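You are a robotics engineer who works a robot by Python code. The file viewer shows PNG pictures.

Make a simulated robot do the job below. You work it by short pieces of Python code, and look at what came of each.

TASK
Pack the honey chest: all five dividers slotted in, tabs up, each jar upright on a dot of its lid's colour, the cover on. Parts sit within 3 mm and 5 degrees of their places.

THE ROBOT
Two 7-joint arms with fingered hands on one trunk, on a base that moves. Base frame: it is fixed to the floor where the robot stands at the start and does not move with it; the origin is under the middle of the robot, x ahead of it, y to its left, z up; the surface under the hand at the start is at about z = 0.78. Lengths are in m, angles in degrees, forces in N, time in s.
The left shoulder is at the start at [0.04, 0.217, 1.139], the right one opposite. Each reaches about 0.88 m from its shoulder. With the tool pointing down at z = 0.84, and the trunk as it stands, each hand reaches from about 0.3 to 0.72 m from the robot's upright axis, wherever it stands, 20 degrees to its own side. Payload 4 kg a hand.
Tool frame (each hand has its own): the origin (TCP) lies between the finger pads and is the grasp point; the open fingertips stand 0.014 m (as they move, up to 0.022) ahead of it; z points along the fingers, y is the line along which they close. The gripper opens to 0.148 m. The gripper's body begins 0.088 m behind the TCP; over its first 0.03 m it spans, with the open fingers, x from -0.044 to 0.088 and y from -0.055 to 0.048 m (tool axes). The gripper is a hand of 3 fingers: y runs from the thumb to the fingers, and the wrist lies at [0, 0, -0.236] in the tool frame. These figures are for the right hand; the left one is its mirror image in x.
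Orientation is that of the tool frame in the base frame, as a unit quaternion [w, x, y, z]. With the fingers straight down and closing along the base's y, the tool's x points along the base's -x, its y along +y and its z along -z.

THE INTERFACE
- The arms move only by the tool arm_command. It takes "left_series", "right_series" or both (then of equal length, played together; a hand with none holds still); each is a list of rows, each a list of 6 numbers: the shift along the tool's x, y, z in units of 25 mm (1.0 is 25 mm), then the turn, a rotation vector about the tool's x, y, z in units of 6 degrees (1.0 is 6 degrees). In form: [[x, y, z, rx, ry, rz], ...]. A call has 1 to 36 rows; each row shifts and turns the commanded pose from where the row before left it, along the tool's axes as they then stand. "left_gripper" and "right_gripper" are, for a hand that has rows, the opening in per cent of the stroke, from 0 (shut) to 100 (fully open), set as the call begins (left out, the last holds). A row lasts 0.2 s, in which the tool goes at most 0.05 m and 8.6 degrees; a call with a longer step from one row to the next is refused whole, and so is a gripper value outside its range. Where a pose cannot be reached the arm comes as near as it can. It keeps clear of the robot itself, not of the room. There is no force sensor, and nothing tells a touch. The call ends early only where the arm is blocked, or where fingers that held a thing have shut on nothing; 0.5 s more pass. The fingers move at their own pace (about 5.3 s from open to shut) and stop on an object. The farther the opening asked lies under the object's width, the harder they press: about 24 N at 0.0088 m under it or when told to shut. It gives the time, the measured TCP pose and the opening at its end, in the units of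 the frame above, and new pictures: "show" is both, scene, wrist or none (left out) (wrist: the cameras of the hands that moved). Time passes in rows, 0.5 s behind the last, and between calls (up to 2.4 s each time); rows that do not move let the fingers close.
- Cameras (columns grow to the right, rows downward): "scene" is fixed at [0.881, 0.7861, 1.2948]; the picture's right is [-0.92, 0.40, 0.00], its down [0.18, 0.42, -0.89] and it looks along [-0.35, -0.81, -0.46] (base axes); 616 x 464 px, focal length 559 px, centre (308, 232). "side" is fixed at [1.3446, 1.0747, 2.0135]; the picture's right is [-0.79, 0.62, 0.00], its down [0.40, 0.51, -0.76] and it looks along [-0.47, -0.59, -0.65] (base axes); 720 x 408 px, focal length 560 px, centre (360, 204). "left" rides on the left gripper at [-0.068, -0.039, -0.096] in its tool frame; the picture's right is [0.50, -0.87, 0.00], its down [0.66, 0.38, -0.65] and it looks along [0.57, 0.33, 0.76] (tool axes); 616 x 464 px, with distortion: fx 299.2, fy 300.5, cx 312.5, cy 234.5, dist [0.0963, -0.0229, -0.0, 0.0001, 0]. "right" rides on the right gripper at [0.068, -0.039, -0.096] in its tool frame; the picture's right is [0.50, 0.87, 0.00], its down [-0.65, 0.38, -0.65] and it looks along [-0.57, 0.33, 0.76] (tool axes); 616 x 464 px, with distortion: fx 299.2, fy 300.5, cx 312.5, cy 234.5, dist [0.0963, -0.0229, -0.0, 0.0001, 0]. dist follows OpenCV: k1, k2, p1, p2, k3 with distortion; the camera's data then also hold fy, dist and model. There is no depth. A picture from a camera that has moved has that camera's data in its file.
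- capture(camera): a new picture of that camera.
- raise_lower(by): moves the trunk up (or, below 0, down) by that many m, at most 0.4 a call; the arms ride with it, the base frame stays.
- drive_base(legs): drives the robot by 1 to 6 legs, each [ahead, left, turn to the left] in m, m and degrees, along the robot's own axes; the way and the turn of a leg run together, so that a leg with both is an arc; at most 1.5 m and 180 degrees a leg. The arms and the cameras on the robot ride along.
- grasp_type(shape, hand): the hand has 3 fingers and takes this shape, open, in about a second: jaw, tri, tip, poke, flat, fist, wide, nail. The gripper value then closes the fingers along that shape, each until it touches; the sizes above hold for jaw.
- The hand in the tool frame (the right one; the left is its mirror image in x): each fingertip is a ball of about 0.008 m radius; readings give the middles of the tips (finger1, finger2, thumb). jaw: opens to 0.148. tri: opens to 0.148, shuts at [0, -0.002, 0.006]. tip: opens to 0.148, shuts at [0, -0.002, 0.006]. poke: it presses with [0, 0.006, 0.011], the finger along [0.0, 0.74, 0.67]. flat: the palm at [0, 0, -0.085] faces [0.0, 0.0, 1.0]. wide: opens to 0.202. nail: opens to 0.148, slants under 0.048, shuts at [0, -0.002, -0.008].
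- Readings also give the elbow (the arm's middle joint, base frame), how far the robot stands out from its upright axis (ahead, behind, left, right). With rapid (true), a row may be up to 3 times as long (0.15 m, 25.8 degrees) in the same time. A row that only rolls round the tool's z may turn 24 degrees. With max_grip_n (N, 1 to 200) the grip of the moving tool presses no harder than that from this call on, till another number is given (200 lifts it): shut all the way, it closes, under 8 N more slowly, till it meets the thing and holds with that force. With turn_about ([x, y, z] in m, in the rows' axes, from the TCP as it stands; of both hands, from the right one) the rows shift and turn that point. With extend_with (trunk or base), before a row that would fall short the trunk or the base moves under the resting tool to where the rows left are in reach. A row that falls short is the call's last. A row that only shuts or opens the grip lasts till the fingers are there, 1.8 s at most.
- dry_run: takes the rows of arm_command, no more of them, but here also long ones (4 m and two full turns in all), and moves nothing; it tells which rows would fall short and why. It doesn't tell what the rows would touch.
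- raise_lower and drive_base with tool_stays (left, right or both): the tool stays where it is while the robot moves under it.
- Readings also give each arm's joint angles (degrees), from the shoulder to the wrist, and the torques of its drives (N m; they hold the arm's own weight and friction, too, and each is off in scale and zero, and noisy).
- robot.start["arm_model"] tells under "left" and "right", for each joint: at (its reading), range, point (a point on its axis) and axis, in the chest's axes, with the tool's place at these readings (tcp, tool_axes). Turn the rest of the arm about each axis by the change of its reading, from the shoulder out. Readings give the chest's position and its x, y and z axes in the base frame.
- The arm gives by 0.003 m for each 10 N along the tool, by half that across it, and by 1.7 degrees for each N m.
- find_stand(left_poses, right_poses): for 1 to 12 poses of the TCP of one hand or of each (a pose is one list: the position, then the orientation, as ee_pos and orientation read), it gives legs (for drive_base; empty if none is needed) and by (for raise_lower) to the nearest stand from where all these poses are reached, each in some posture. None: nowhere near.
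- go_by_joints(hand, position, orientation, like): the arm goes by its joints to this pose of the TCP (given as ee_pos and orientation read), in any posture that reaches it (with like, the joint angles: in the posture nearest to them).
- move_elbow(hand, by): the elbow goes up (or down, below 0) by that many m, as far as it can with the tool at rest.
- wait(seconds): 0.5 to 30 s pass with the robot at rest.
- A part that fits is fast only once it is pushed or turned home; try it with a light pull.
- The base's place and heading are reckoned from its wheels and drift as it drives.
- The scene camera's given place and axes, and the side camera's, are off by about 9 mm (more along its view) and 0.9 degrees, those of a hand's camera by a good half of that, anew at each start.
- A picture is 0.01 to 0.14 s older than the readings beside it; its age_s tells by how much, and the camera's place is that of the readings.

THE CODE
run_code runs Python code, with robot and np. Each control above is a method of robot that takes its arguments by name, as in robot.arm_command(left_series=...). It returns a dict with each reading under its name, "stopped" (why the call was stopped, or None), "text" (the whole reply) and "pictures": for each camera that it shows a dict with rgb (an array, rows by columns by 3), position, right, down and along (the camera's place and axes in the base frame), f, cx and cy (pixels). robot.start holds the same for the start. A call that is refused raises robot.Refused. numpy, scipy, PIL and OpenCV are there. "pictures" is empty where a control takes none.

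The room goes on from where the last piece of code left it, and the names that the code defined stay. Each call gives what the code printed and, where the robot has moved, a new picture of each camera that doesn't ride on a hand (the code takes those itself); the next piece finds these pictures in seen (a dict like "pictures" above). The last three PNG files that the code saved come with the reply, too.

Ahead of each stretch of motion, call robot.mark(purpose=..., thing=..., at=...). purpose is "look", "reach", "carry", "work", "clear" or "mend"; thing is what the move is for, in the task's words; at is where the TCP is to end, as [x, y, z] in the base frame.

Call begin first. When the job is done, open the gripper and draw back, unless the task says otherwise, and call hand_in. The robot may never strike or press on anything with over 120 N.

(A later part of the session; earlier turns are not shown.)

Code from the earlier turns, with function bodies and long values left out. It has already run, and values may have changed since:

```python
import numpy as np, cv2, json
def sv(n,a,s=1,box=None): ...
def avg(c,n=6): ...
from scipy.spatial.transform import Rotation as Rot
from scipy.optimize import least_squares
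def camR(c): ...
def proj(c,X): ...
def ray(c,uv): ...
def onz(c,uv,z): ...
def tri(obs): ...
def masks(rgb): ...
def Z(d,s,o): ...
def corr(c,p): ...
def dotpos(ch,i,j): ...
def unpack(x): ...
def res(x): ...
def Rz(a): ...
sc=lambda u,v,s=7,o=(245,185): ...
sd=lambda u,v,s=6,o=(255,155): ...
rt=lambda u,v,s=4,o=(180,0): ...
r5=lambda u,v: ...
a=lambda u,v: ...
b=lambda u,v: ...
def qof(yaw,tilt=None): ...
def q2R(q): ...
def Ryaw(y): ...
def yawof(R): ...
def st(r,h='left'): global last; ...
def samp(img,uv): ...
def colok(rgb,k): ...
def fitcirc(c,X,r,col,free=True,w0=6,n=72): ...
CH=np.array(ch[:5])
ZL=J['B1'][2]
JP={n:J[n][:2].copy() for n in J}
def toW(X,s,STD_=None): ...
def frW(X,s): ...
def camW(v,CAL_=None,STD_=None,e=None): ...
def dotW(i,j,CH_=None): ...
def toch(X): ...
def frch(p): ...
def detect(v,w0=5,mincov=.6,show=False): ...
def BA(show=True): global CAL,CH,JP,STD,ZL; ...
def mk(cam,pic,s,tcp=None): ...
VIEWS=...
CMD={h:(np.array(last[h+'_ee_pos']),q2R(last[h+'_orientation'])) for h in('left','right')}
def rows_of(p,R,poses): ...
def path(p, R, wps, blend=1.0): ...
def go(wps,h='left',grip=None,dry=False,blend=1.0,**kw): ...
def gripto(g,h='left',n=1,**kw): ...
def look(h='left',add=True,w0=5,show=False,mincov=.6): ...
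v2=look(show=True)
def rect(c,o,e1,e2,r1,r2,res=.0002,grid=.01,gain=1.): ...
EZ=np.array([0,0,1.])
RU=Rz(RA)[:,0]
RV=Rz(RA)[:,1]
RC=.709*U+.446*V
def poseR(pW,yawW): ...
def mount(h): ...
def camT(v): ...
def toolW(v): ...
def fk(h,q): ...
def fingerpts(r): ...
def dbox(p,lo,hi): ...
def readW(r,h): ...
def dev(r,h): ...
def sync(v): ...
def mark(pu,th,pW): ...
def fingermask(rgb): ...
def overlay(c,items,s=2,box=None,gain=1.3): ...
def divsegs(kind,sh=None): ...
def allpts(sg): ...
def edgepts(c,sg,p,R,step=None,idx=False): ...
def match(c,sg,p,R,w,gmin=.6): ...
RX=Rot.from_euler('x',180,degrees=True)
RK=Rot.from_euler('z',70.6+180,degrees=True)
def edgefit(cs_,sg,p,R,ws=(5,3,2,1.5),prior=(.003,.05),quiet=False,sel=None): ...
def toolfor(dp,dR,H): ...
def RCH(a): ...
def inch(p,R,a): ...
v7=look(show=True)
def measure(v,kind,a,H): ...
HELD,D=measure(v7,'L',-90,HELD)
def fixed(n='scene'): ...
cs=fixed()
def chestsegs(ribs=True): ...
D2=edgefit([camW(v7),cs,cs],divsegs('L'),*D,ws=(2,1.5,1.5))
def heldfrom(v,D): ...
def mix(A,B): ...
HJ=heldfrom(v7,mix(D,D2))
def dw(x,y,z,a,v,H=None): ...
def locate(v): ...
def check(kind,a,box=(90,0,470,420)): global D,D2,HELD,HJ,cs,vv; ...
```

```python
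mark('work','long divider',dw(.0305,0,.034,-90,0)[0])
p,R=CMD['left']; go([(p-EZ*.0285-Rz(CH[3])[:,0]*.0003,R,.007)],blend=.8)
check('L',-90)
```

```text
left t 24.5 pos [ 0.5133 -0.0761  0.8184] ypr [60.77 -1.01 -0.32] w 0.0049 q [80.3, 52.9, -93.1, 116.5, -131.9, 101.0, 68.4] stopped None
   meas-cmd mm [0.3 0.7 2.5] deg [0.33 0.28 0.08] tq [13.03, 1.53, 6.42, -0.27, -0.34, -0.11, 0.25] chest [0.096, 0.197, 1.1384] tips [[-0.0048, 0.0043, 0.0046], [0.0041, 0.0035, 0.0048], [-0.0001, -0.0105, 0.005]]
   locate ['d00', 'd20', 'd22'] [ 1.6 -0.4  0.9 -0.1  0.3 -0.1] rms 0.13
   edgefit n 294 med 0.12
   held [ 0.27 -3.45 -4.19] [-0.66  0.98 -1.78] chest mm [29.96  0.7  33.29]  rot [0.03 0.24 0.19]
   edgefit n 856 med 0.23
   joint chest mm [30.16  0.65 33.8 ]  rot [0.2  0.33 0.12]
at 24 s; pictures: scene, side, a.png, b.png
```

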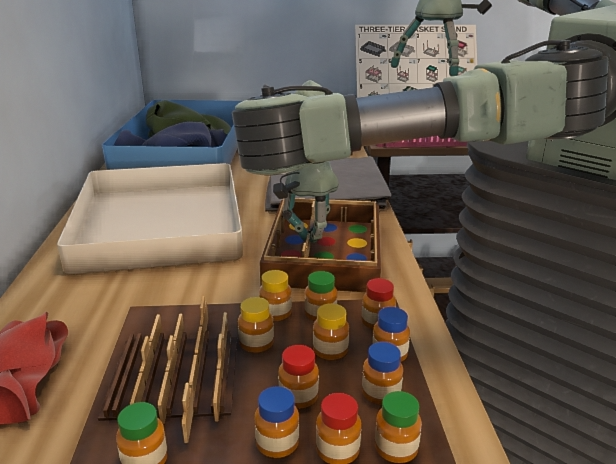

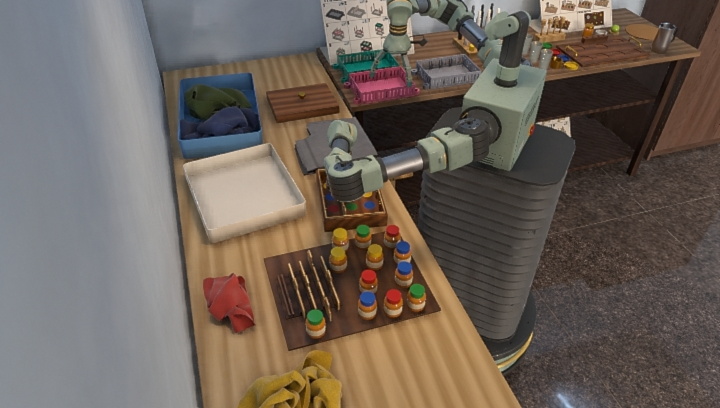

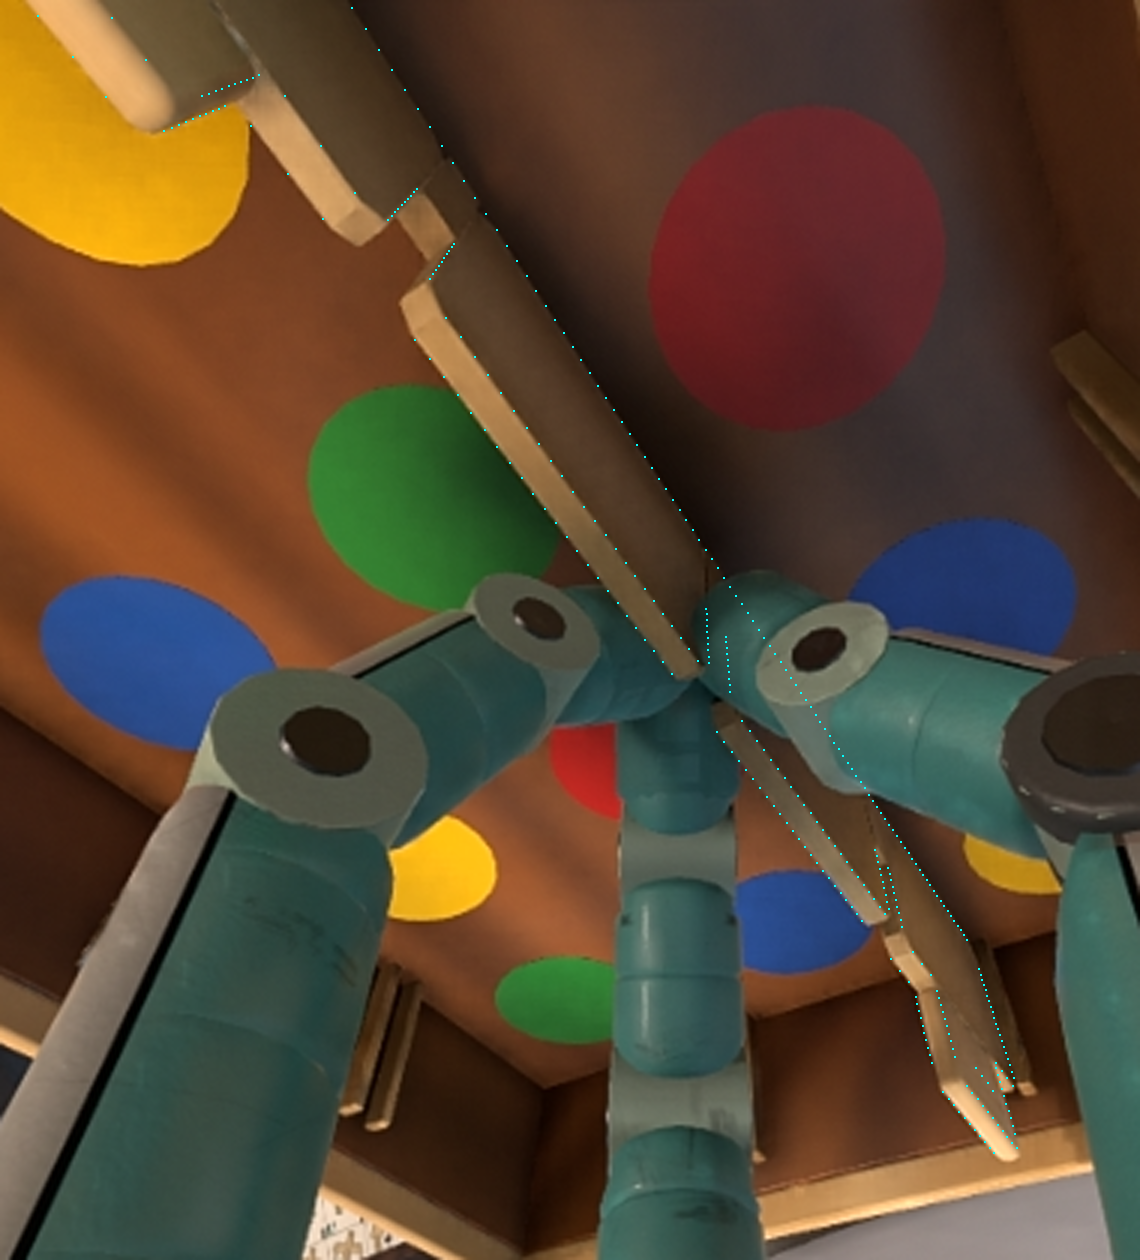

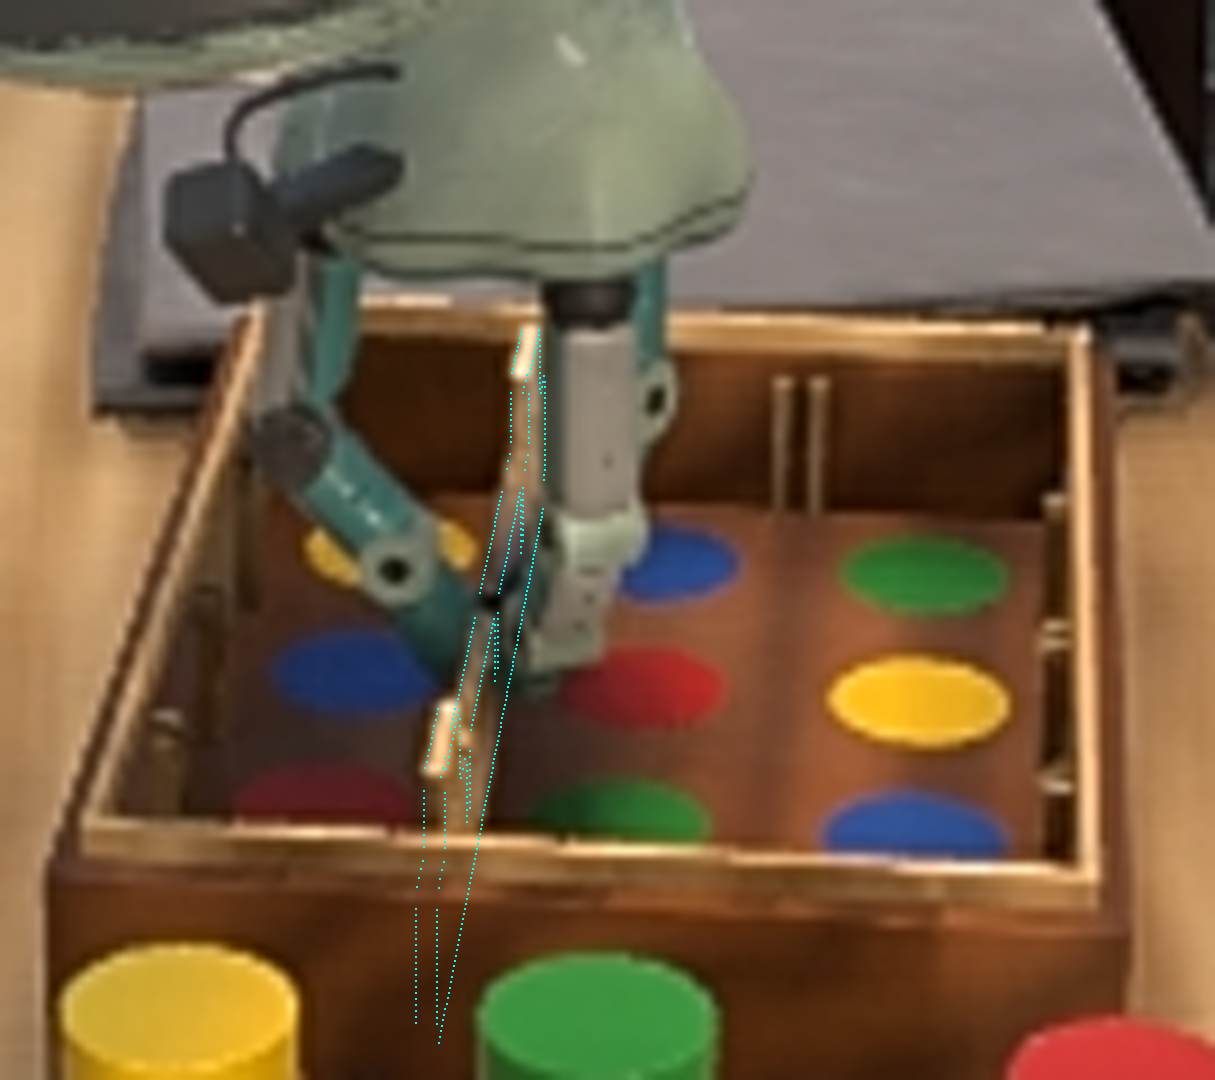

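```python
import inspect
p,R=CMD['left']; mark('clear','long divider',p+EZ*.07)
gripto(12)
gL2=RC+RU*(-.032-.0034)+RV*(.0013+.029)+EZ*.8265
mark('reach','long divider',gL2)
go([(p+EZ*.02,R,.015),(p+EZ*.08,R,.03),(gL2+EZ*.075,Ryaw(70.6),.04),(gL2+EZ*.035,Ryaw(70.6),.02)])
v8=look(); locate(v8)
def rackfit(v,kind,u):
    D=edgefit([camW(v)],divsegs(kind),RC+RU*u+RV*.0013+EZ*.827,RK,ws=(5,3,2,1.5),prior=(.003,.004),sel=lambda X:(np.abs(X[:,0])>.08)|(X[:,2]>-.02))
    p,R=toolW(v); f=lambda p:np.round(np.array([(p-RC)@RU,(p-RC)@RV,p[2]])*1000,2)
    print('   rack',f(D[0]),np.round(np.degrees((RK.inv()*D[1]).as_rotvec()),2),'tool',f(p),np.round(yawof(R),2)); sv('a.png',overlay(camW(v),[(divsegs(kind),*D)],2)); return D
DR=rackfit(v8,'L',-.032); cs=fixed(); sv('b.png',cs['rgb'],7,(245,185,405,305))
```

```text
left t 25.5 pos [ 0.5136 -0.0755  0.8166] ypr [60.77 -1.01 -0.32] w 0.019 q [80.1, 52.9, -93.2, 116.5, -132.0, 100.9, 68.5] stopped None
   meas-cmd mm [0.6 1.3 0.7] deg [0.33 0.28 0.08] tq [14.58, 1.32, 7.0, -0.04, -0.25, -0.08, 0.18] chest [0.0961, 0.1971, 1.1383] tips [[-0.0139, 0.008, 0.0053], [0.0121, 0.008, 0.0043], [0.0003, -0.0166, 0.0059]]
left t 29.5 pos [0.7936 0.2287 0.8621] ypr [71.52  0.19  0.13] w 0.0184 q [91.3, 100.5, -98.1, 94.0, -121.4, 99.9, 8.8] stopped None
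   meas-cmd mm [-1.1  3.2  0.6] deg [-0.13  0.19 -0.06] tq [2.84, -0.59, 7.06, -0.84, -0.18, -0.19, 0.26] chest [0.0962, 0.1987, 1.1387] tips [[-0.0154, 0.0086, 0.0046], [0.0146, 0.0079, 0.006], [0.0005, -0.016, 0.0064]]
   locate ['G1'] [ 0.6 -0.3 -0.9  0.2 -0.4  0.2] rms 0.07
   edgefit n 280 med 0.15
   rack [-32.87   0.66 827.67] [-0.09 -0.13 -0.02] tool [-37.5   31.4  862.53] [70.55  0.05  0.11]
at 30 s; pictures: scene, side, a.png, b.png
```

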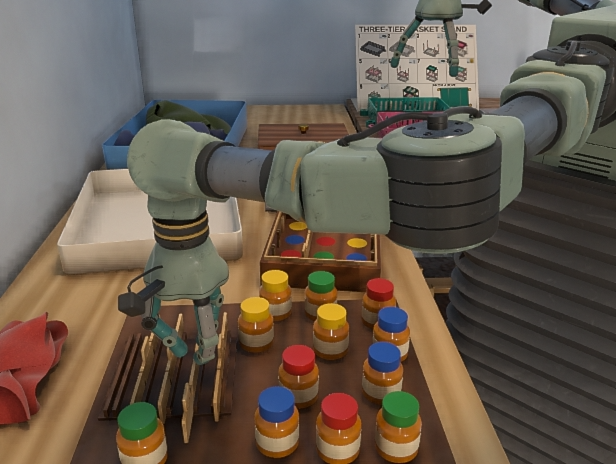

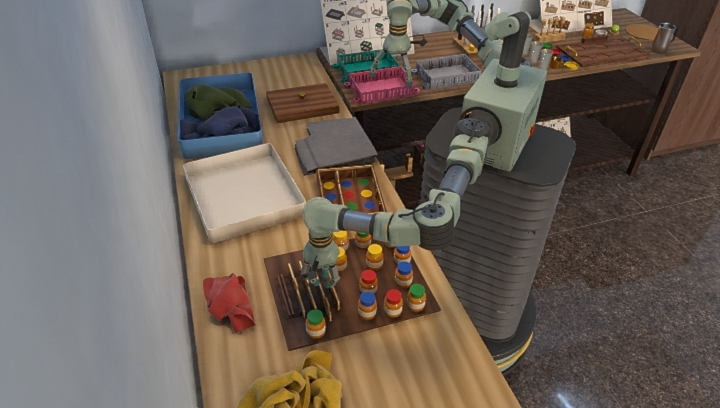

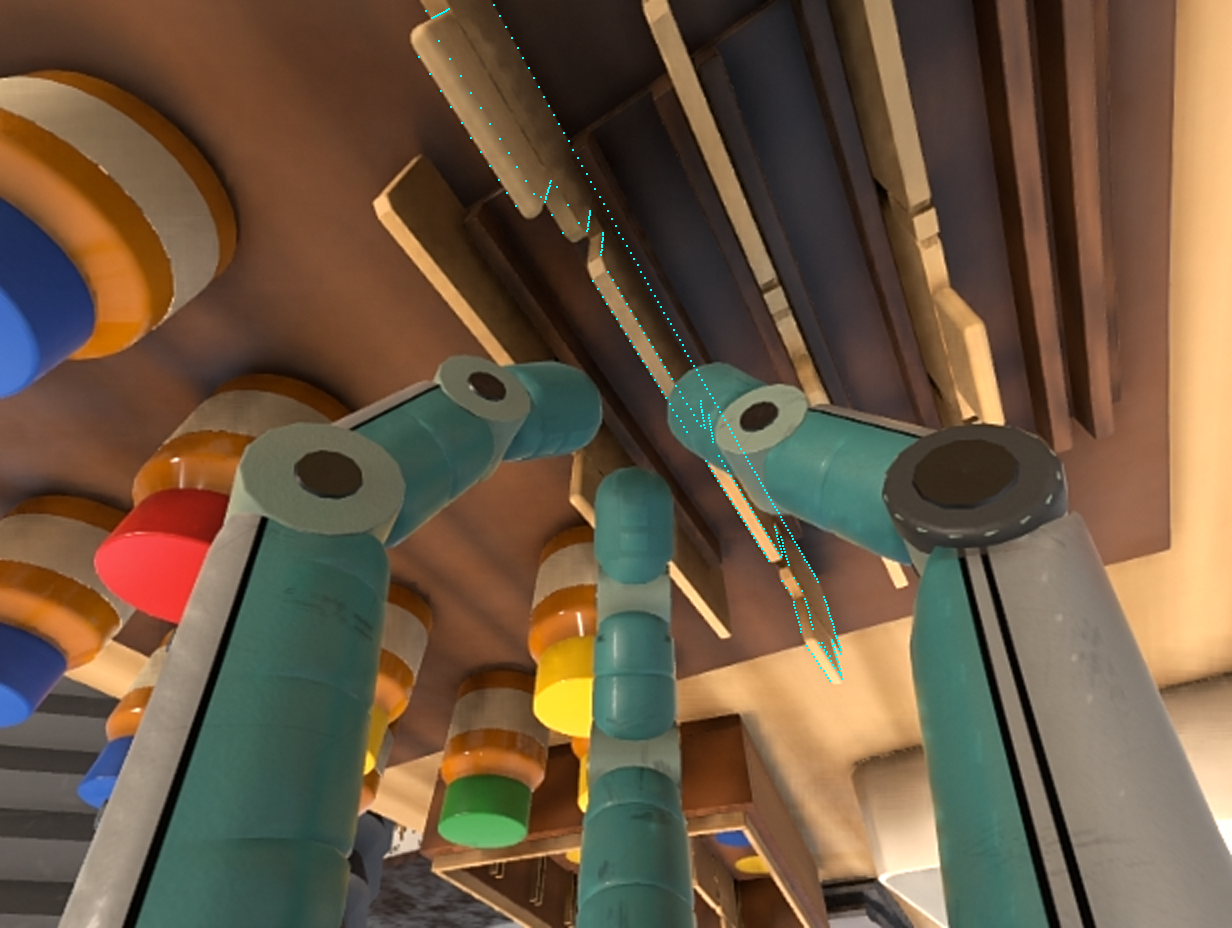

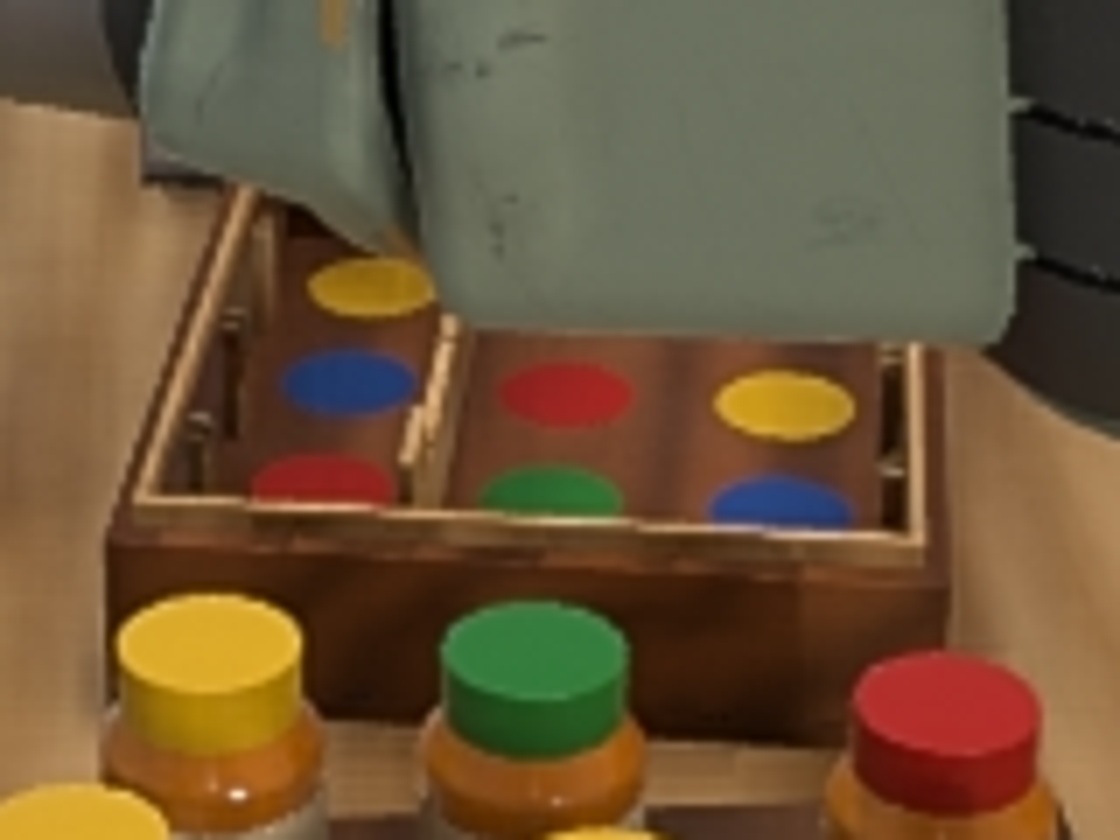

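```python
sync(v8)
g=DR[0]-RU*.003+RV*.029-EZ*.0008
go([(g+EZ*.025,Ryaw(70.6),.01),(g,Ryaw(70.6),.012)],blend=.8)
v9=look(add=False); H0=edgefit([camT(v9)],divsegs('L'),[.029,-.003,-.001],RX,sel=lambda X:(np.abs(X[:,0])>.08)|(X[:,2]>-.02)); print(H0[0]*1000,np.degrees((H0[1]*RX).as_rotvec()))
if abs(H0[0][1]+.003)<.0015 and abs(H0[0][2]+.001)<.002: gripto(0)
v10=look(add=False); HELD=edgefit([camT(v10)],divsegs('L'),*H0,ws=(8,5,3,2),sel=lambda X:(np.abs(X[:,0])>.08)|(X[:,2]>-.02)); print(HELD[0]*1000,np.degrees((HELD[1]*RX).as_rotvec()))
sv('a.png',v9['pic']['rgb'],2); sv('b.png',overlay(camT(v10),[(divsegs('L'),*HELD)],2))
```

```text
sync mm [-1.6  1.7  1. ] deg [-0.01  0.12 -0.05]
left t 30.9 pos [0.796  0.2244 0.8266] ypr [71.61  0.16 -0.03] w 0.0184 q [89.5, 98.8, -103.5, 92.3, -117.2, 90.4, 12.8] stopped None
   meas-cmd mm [ 1.9 -0.7 -0.3] deg [-0.16  0.03  0.04] tq [3.42, -0.39, 7.15, -1.43, -0.18, -0.21, 0.27] chest [0.0963, 0.1987, 1.1387] tips [[-0.0154, 0.0086, 0.0046], [0.0146, 0.0079, 0.006], [0.0005, -0.016, 0.0064]]
   edgefit n 305 med 0.14
[28.5182 -1.7467 -0.9926] [-0.0195  0.1289 -0.0332]
left t 32.4 pos [0.796  0.2246 0.8266] ypr [71.61  0.16 -0.03] w 0.0045 q [89.5, 98.9, -103.5, 92.3, -117.2, 90.3, 12.8] stopped None
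   meas-cmd mm [ 1.9 -0.5 -0.3] deg [-0.16  0.03  0.04] tq [3.8, -0.56, 7.32, -1.24, -0.28, -0.09, 0.24] chest [0.0963, 0.1987, 1.1387] tips [[-0.0059, 0.0053, 0.0039], [0.0041, 0.0038, 0.0051], [-0.0002, -0.0104, 0.0051]]
   edgefit n 291 med 0.15
[28.0355 -2.7021 -2.0641] [-2.6628 -0.3468  0.3307]
at 32 s; pictures: scene, side, a.png, b.png
```

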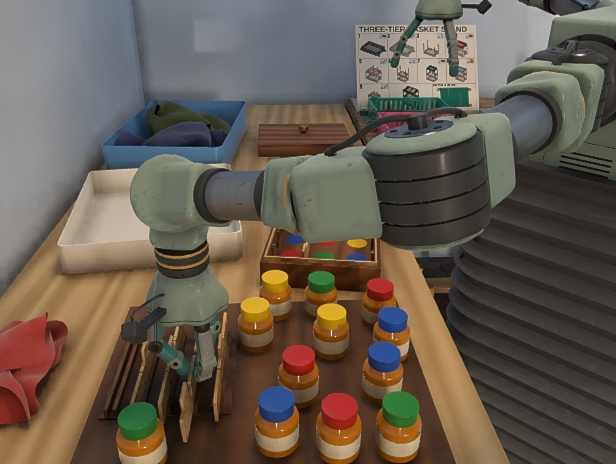

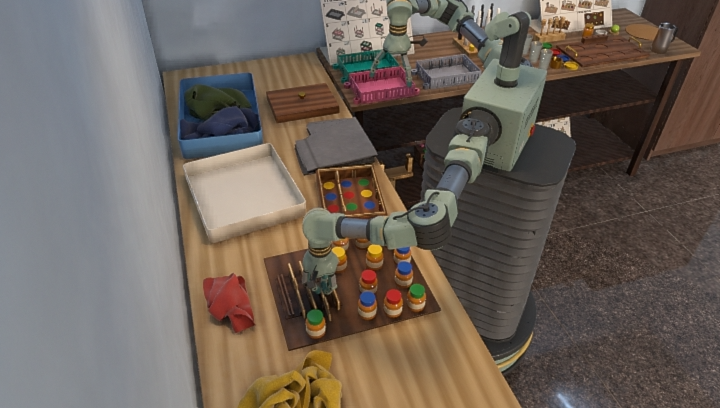

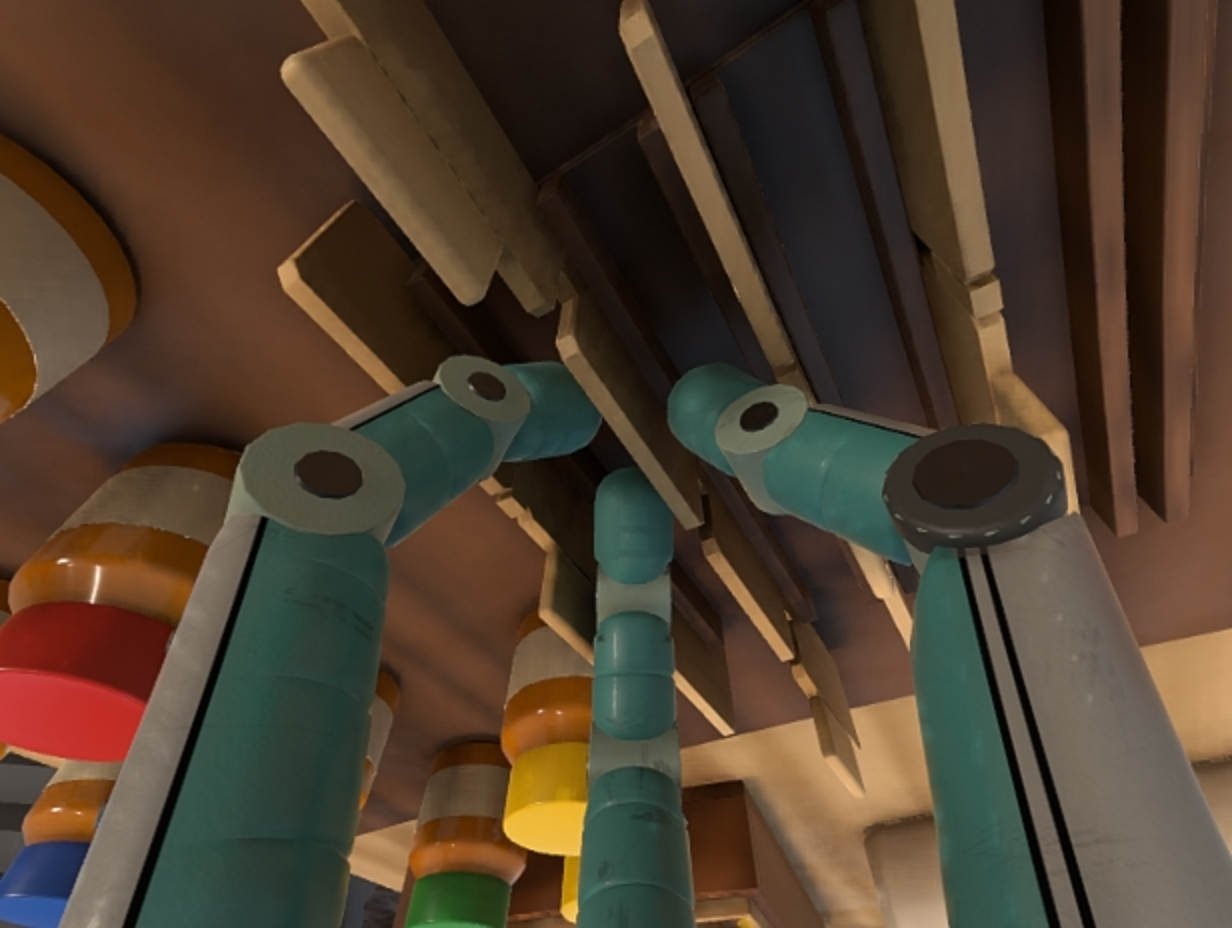

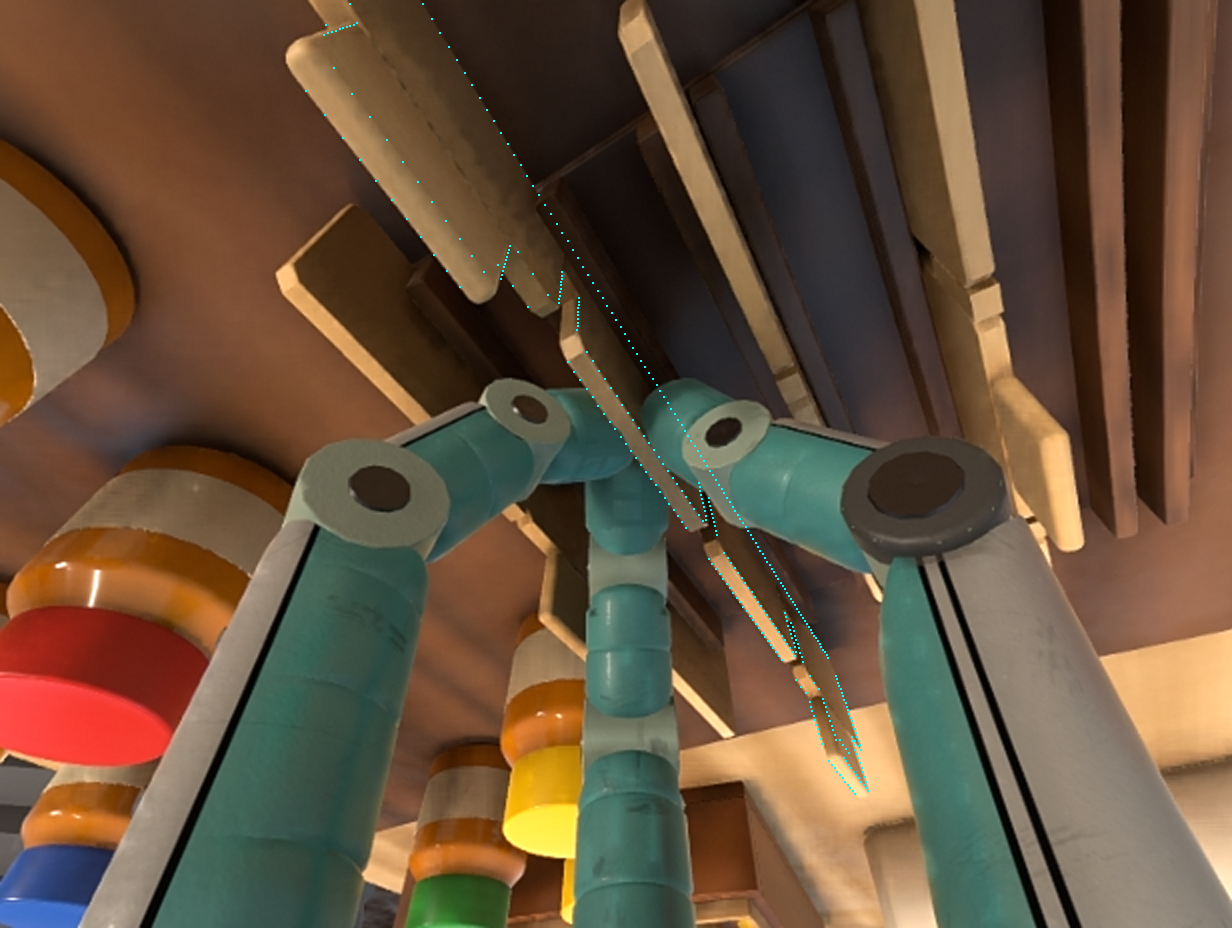

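```python
HJ=(np.array([.028,-.003,-.0025]),RX)
t=dw(-.0305,0,.094,-90,.015); mark('carry','long divider',dw(-.0305,0,.034,-90,0)[0])
go([(g+EZ*.025,Ryaw(70.6),.01),(g+EZ*.10,Ryaw(70.6),.025),(np.r_[t[0][:2],.925],t[1],.035),t])
check('L',-90)
```

```text
left t 37.4 pos [ 0.4739 -0.0245  0.8793] ypr [62.16  0.12 -0.2 ] w 0.0044 q [86.3, 57.0, -90.3, 132.4, -128.6, 107.8, 77.7] stopped None
   meas-cmd mm [ 1.2 -0.1 -1.4] deg [-0.2  -0.12 -0.08] tq [12.22, 0.51, 6.19, -0.71, -0.32, -0.17, 0.21] chest [0.0965, 0.1969, 1.1388] tips [[-0.0059, 0.0053, 0.0039], [0.0042, 0.0056, 0.0049], [-0.0002, -0.0085, 0.0052]]
   locate ['d02', 'd11', 'd12', 'd21', 'd22'] [ 0.9 -0.9  1.2 -0.6 -0.2 -0.7] rms 0.12
   edgefit n 335 med 0.15
   held [27.95 -1.95 -2.41] [-1.75 -0.72  1.31] chest mm [-29.3   -0.34  91.65]  rot [ 0.66  1.57 -1.44]
   edgefit n 865 med 0.16
   joint chest mm [-28.91  -0.42  92.78]  rot [ 1.15  1.79 -1.59]
at 37 s; pictures: scene, side, a.png, b.png
```

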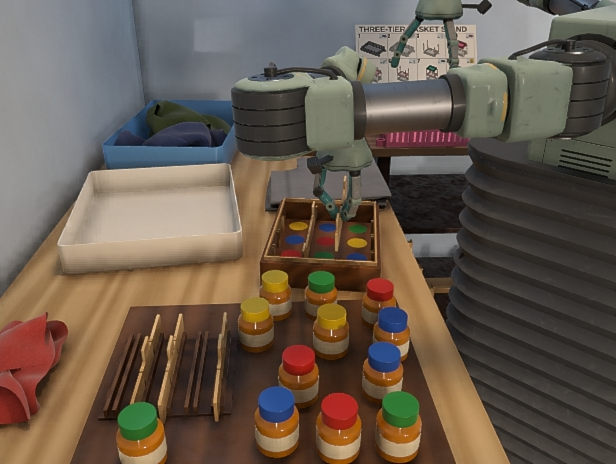

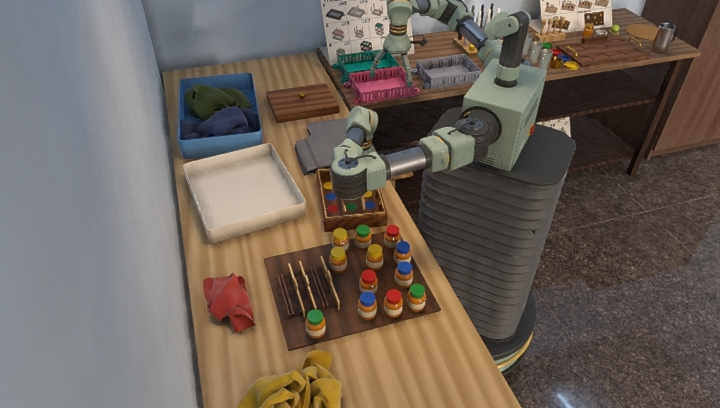

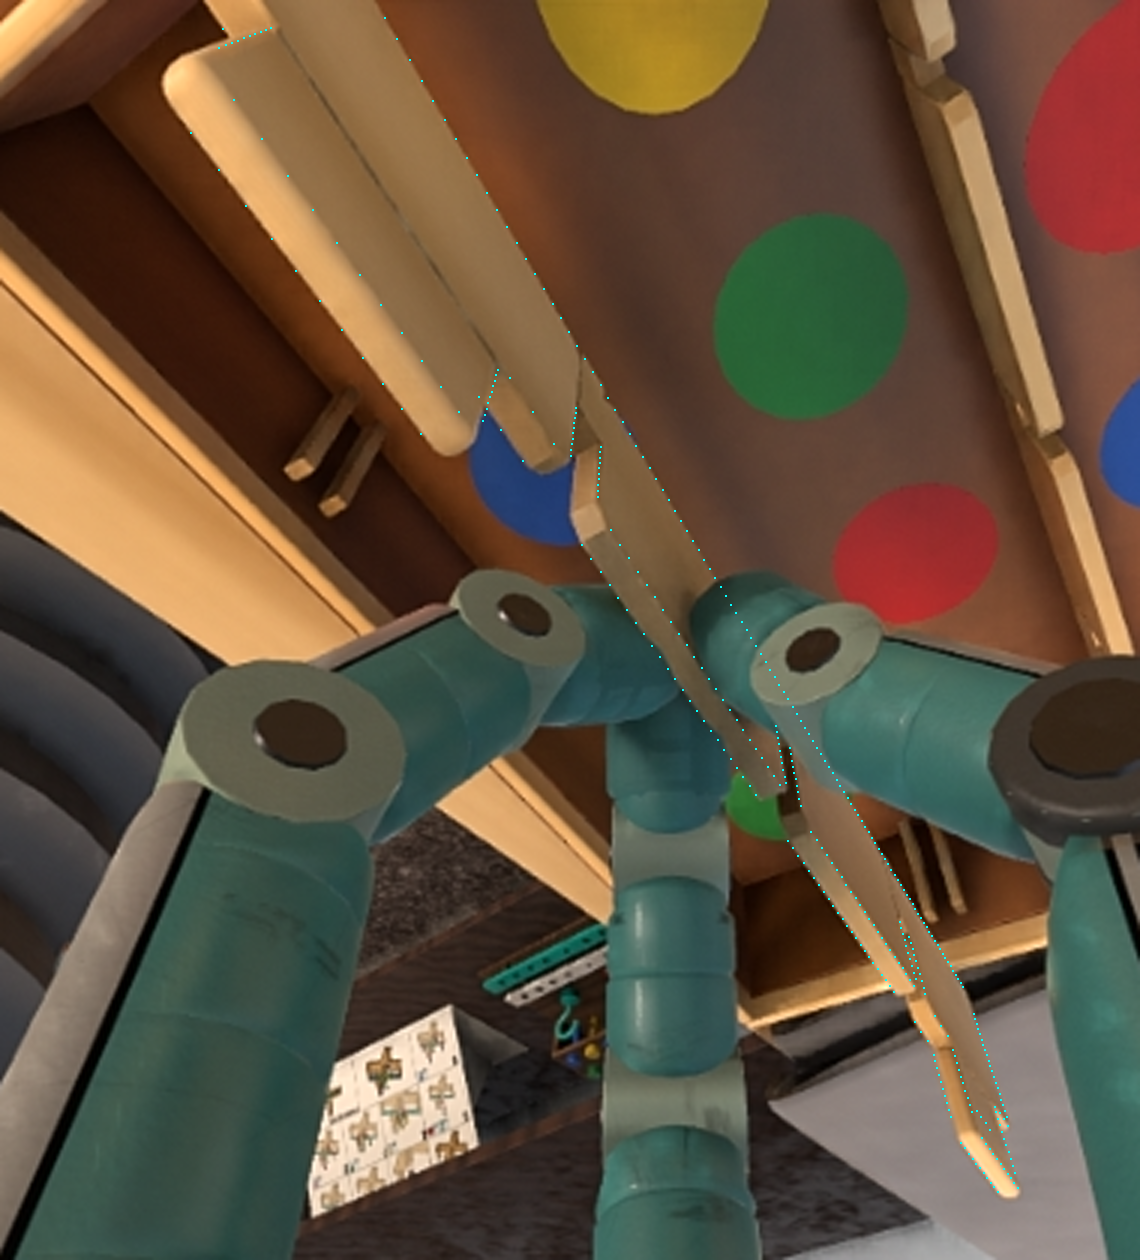

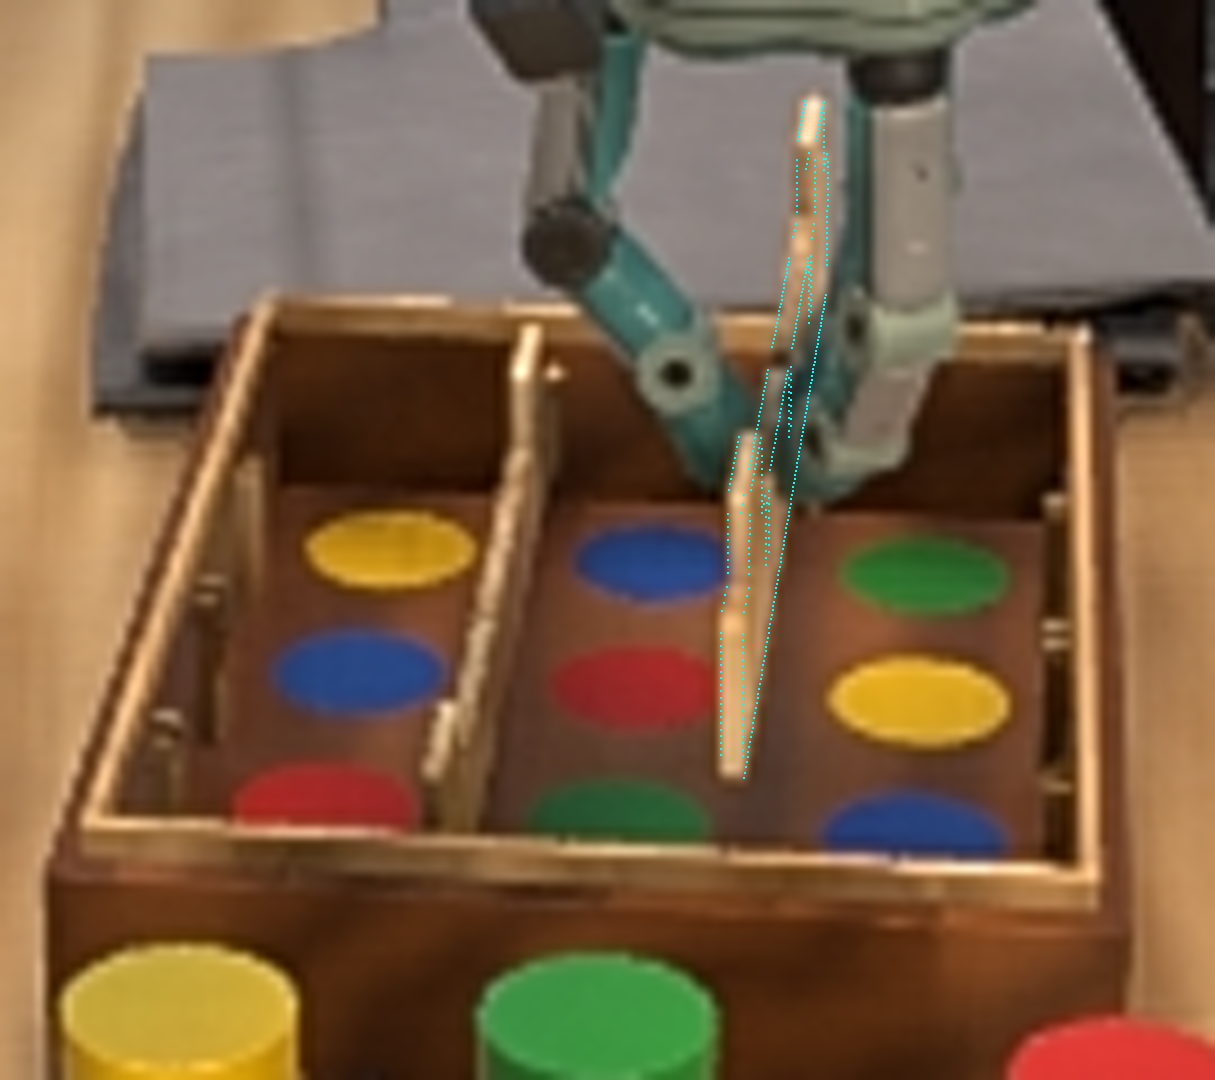

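```python
sync(vv)
go([dw(-.0305,0,.087,-90,.004),dw(-.0305,0,.072,-90,.005)],blend=.6)
check('L',-90)
```

```text
sync mm [ 1.8 -1.5 -2.3] deg [-0.15 -0.12 -0.13]
left t 39.0 pos [ 0.4716 -0.0248  0.8594] ypr [63.74  0.97 -1.56] w 0.0044 q [83.2, 56.9, -91.2, 133.7, -133.0, 105.9, 81.6] stopped None
   meas-cmd mm [-1.2 -0.1  1.8] deg [0.15 0.25 0.13] tq [12.12, 0.22, 6.2, -0.75, -0.35, -0.2, 0.23] chest [0.0965, 0.1969, 1.1388] tips [[-0.0059, 0.0053, 0.0039], [0.0042, 0.0056, 0.0049], [-0.0002, -0.0085, 0.0052]]
   locate ['d02', 'd12', 'd21', 'd22'] [ 0.7  0.1 -0.2 -0.2  0.2 -0.6] rms 0.21
   edgefit n 338 med 0.16
   held [27.92 -1.88 -2.3 ] [-1.64 -0.52  1.29] chest mm [-30.09  -0.46  71.38]  rot [-0.31 -0.    0.08]
   edgefit n 990 med 0.23
   joint chest mm [-29.79  -0.25  72.3 ]  rot [-0.18  0.15  0.04]
at 39 s; pictures: scene, side, a.png, b.png
```

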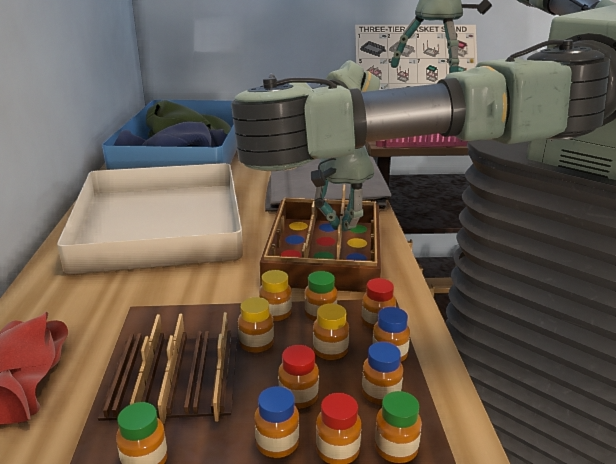

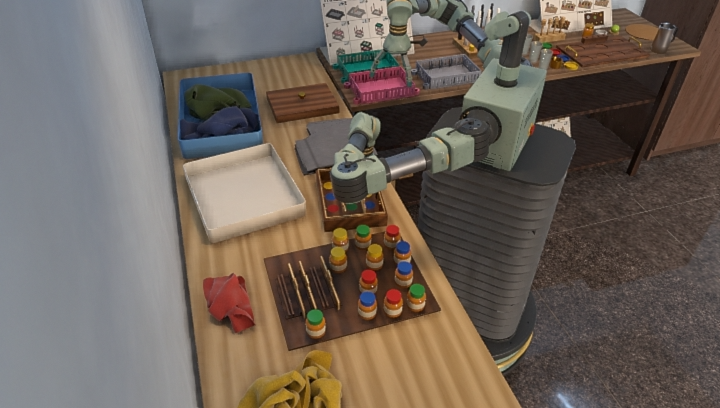

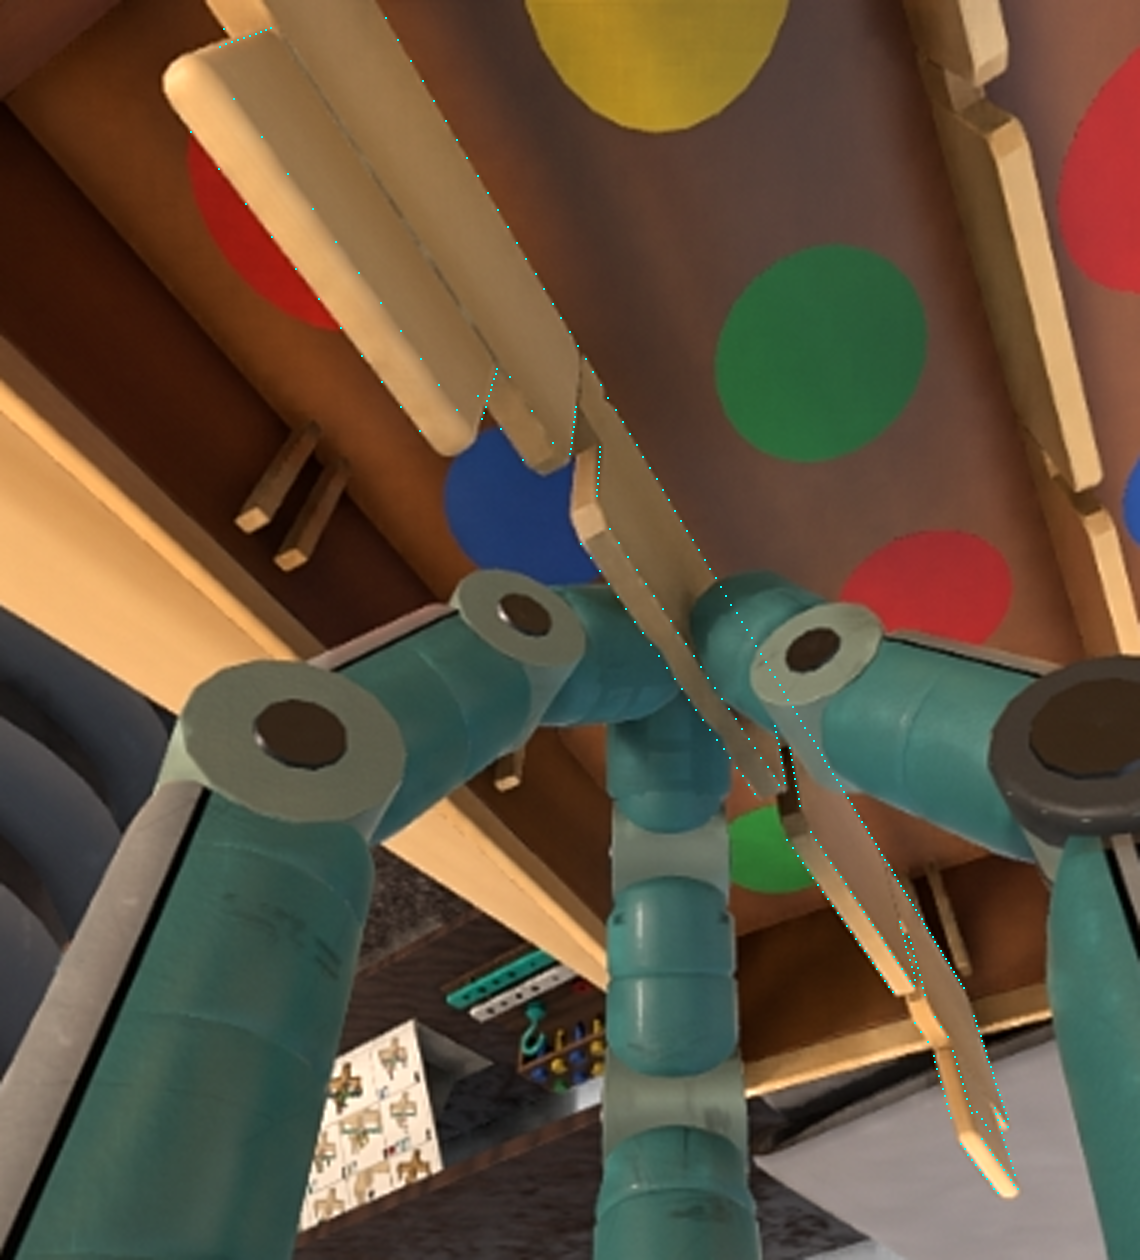

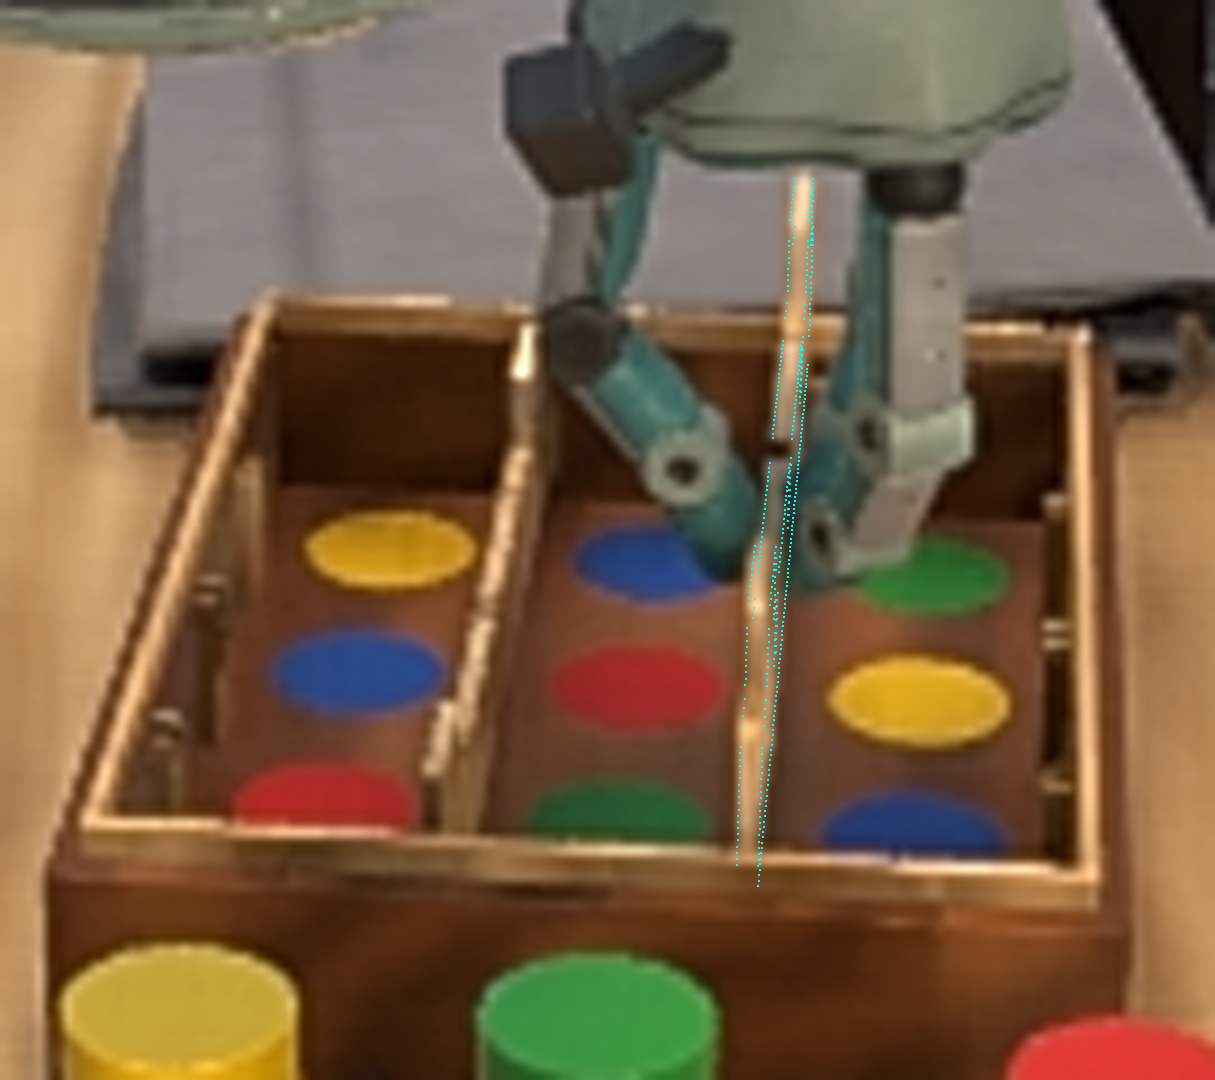

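```python
def insert(kind,x,y,a,thing,gain=.6,zmid=.060):
    Dm=mix(D,D2); e=np.array([x,y,0])-toch(Dm[0]-Dm[1].apply([0,0,.03])); e[2]=0; z=Dm[0][2]-CH[2]; H0=HELD
    p,R=CMD['left']; p=p+gain*Rz(CH[3])@e
    mark('work',thing,p-EZ*(z-.034))
    go([(p-EZ*.002,R,.002),(p-EZ*(z-zmid),R,.004)],blend=.6); check(kind,a)
    z2=mix(D,D2)[0][2]-CH[2]
    if abs(z2-zmid)>.002 or np.linalg.norm(HELD[0]-H0[0])>.0012 or np.degrees((HELD[1]*H0[1].inv()).magnitude())>1.3: print('NOT FREE'); return False
    p,R=CMD['left']; go([(p-EZ*(z2-.032),R,.007)],blend=.8); check(kind,a); return True
insert('L',-.0305,0,-90,'long divider')
```

```text
left t 40.4 pos [ 0.4723 -0.0236  0.847 ] ypr [63.74  0.97 -1.56] w 0.0044 q [81.7, 56.9, -91.8, 133.4, -134.4, 104.8, 82.0] stopped None
   meas-cmd mm [-0.4  0.7  1.2] deg [0.15 0.25 0.13] tq [12.32, 0.17, 5.93, -0.64, -0.36, -0.23, 0.22] chest [0.0965, 0.1969, 1.1388] tips [[-0.0059, 0.0053, 0.0039], [0.0042, 0.0056, 0.0049], [-0.0002, -0.0085, 0.0052]]
   locate ['d02', 'd12', 'd21', 'd22'] [ 0.8 -1.4  0.5 -0.9  0.1 -0.4] rms 0.2
   edgefit n 338 med 0.15
   held [27.87 -1.9  -2.35] [-1.66 -0.57  1.28] chest mm [-30.31   0.1   60.67]  rot [-0.27  0.1   0.06]
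   edgefit n 1011 med 0.25
   joint chest mm [-30.16   0.07  61.13]  rot [-0.17  0.17  0.02]
left t 41.8 pos [ 0.4728 -0.024   0.8204] ypr [63.65  0.77 -1.68] w 0.0044 q [77.9, 56.5, -93.1, 132.0, -137.6, 102.1, 83.0] stopped None
   meas-cmd mm [0.1 0.3 3.5] deg [0.27 0.05 0.03] tq [11.41, 1.1, 6.06, -0.33, -0.5, -0.33, 0.2] chest [0.0963, 0.197, 1.1389] tips [[-0.0059, 0.0053, 0.0039], [0.0042, 0.0056, 0.0049], [-0.0002, -0.0085, 0.0052]]
   locate ['d00', 'd02', 'd12', 'd21', 'd22'] [ 1.2 -0.1 -0.5  0.4  0.1 -0.4] rms 0.1
   edgefit n 340 med 0.14
   held [27.72 -2.04 -2.7 ] [-1.82 -1.15  1.42] chest mm [-30.     0.11  33.48]  rot [ 0.3   0.26 -0.01]
   edgefit n 950 med 0.25
   joint chest mm [-29.93   0.12  33.7 ]  rot [0.08 0.24 0.07]
at 42 s; pictures: scene, side, a.png, b.png
```

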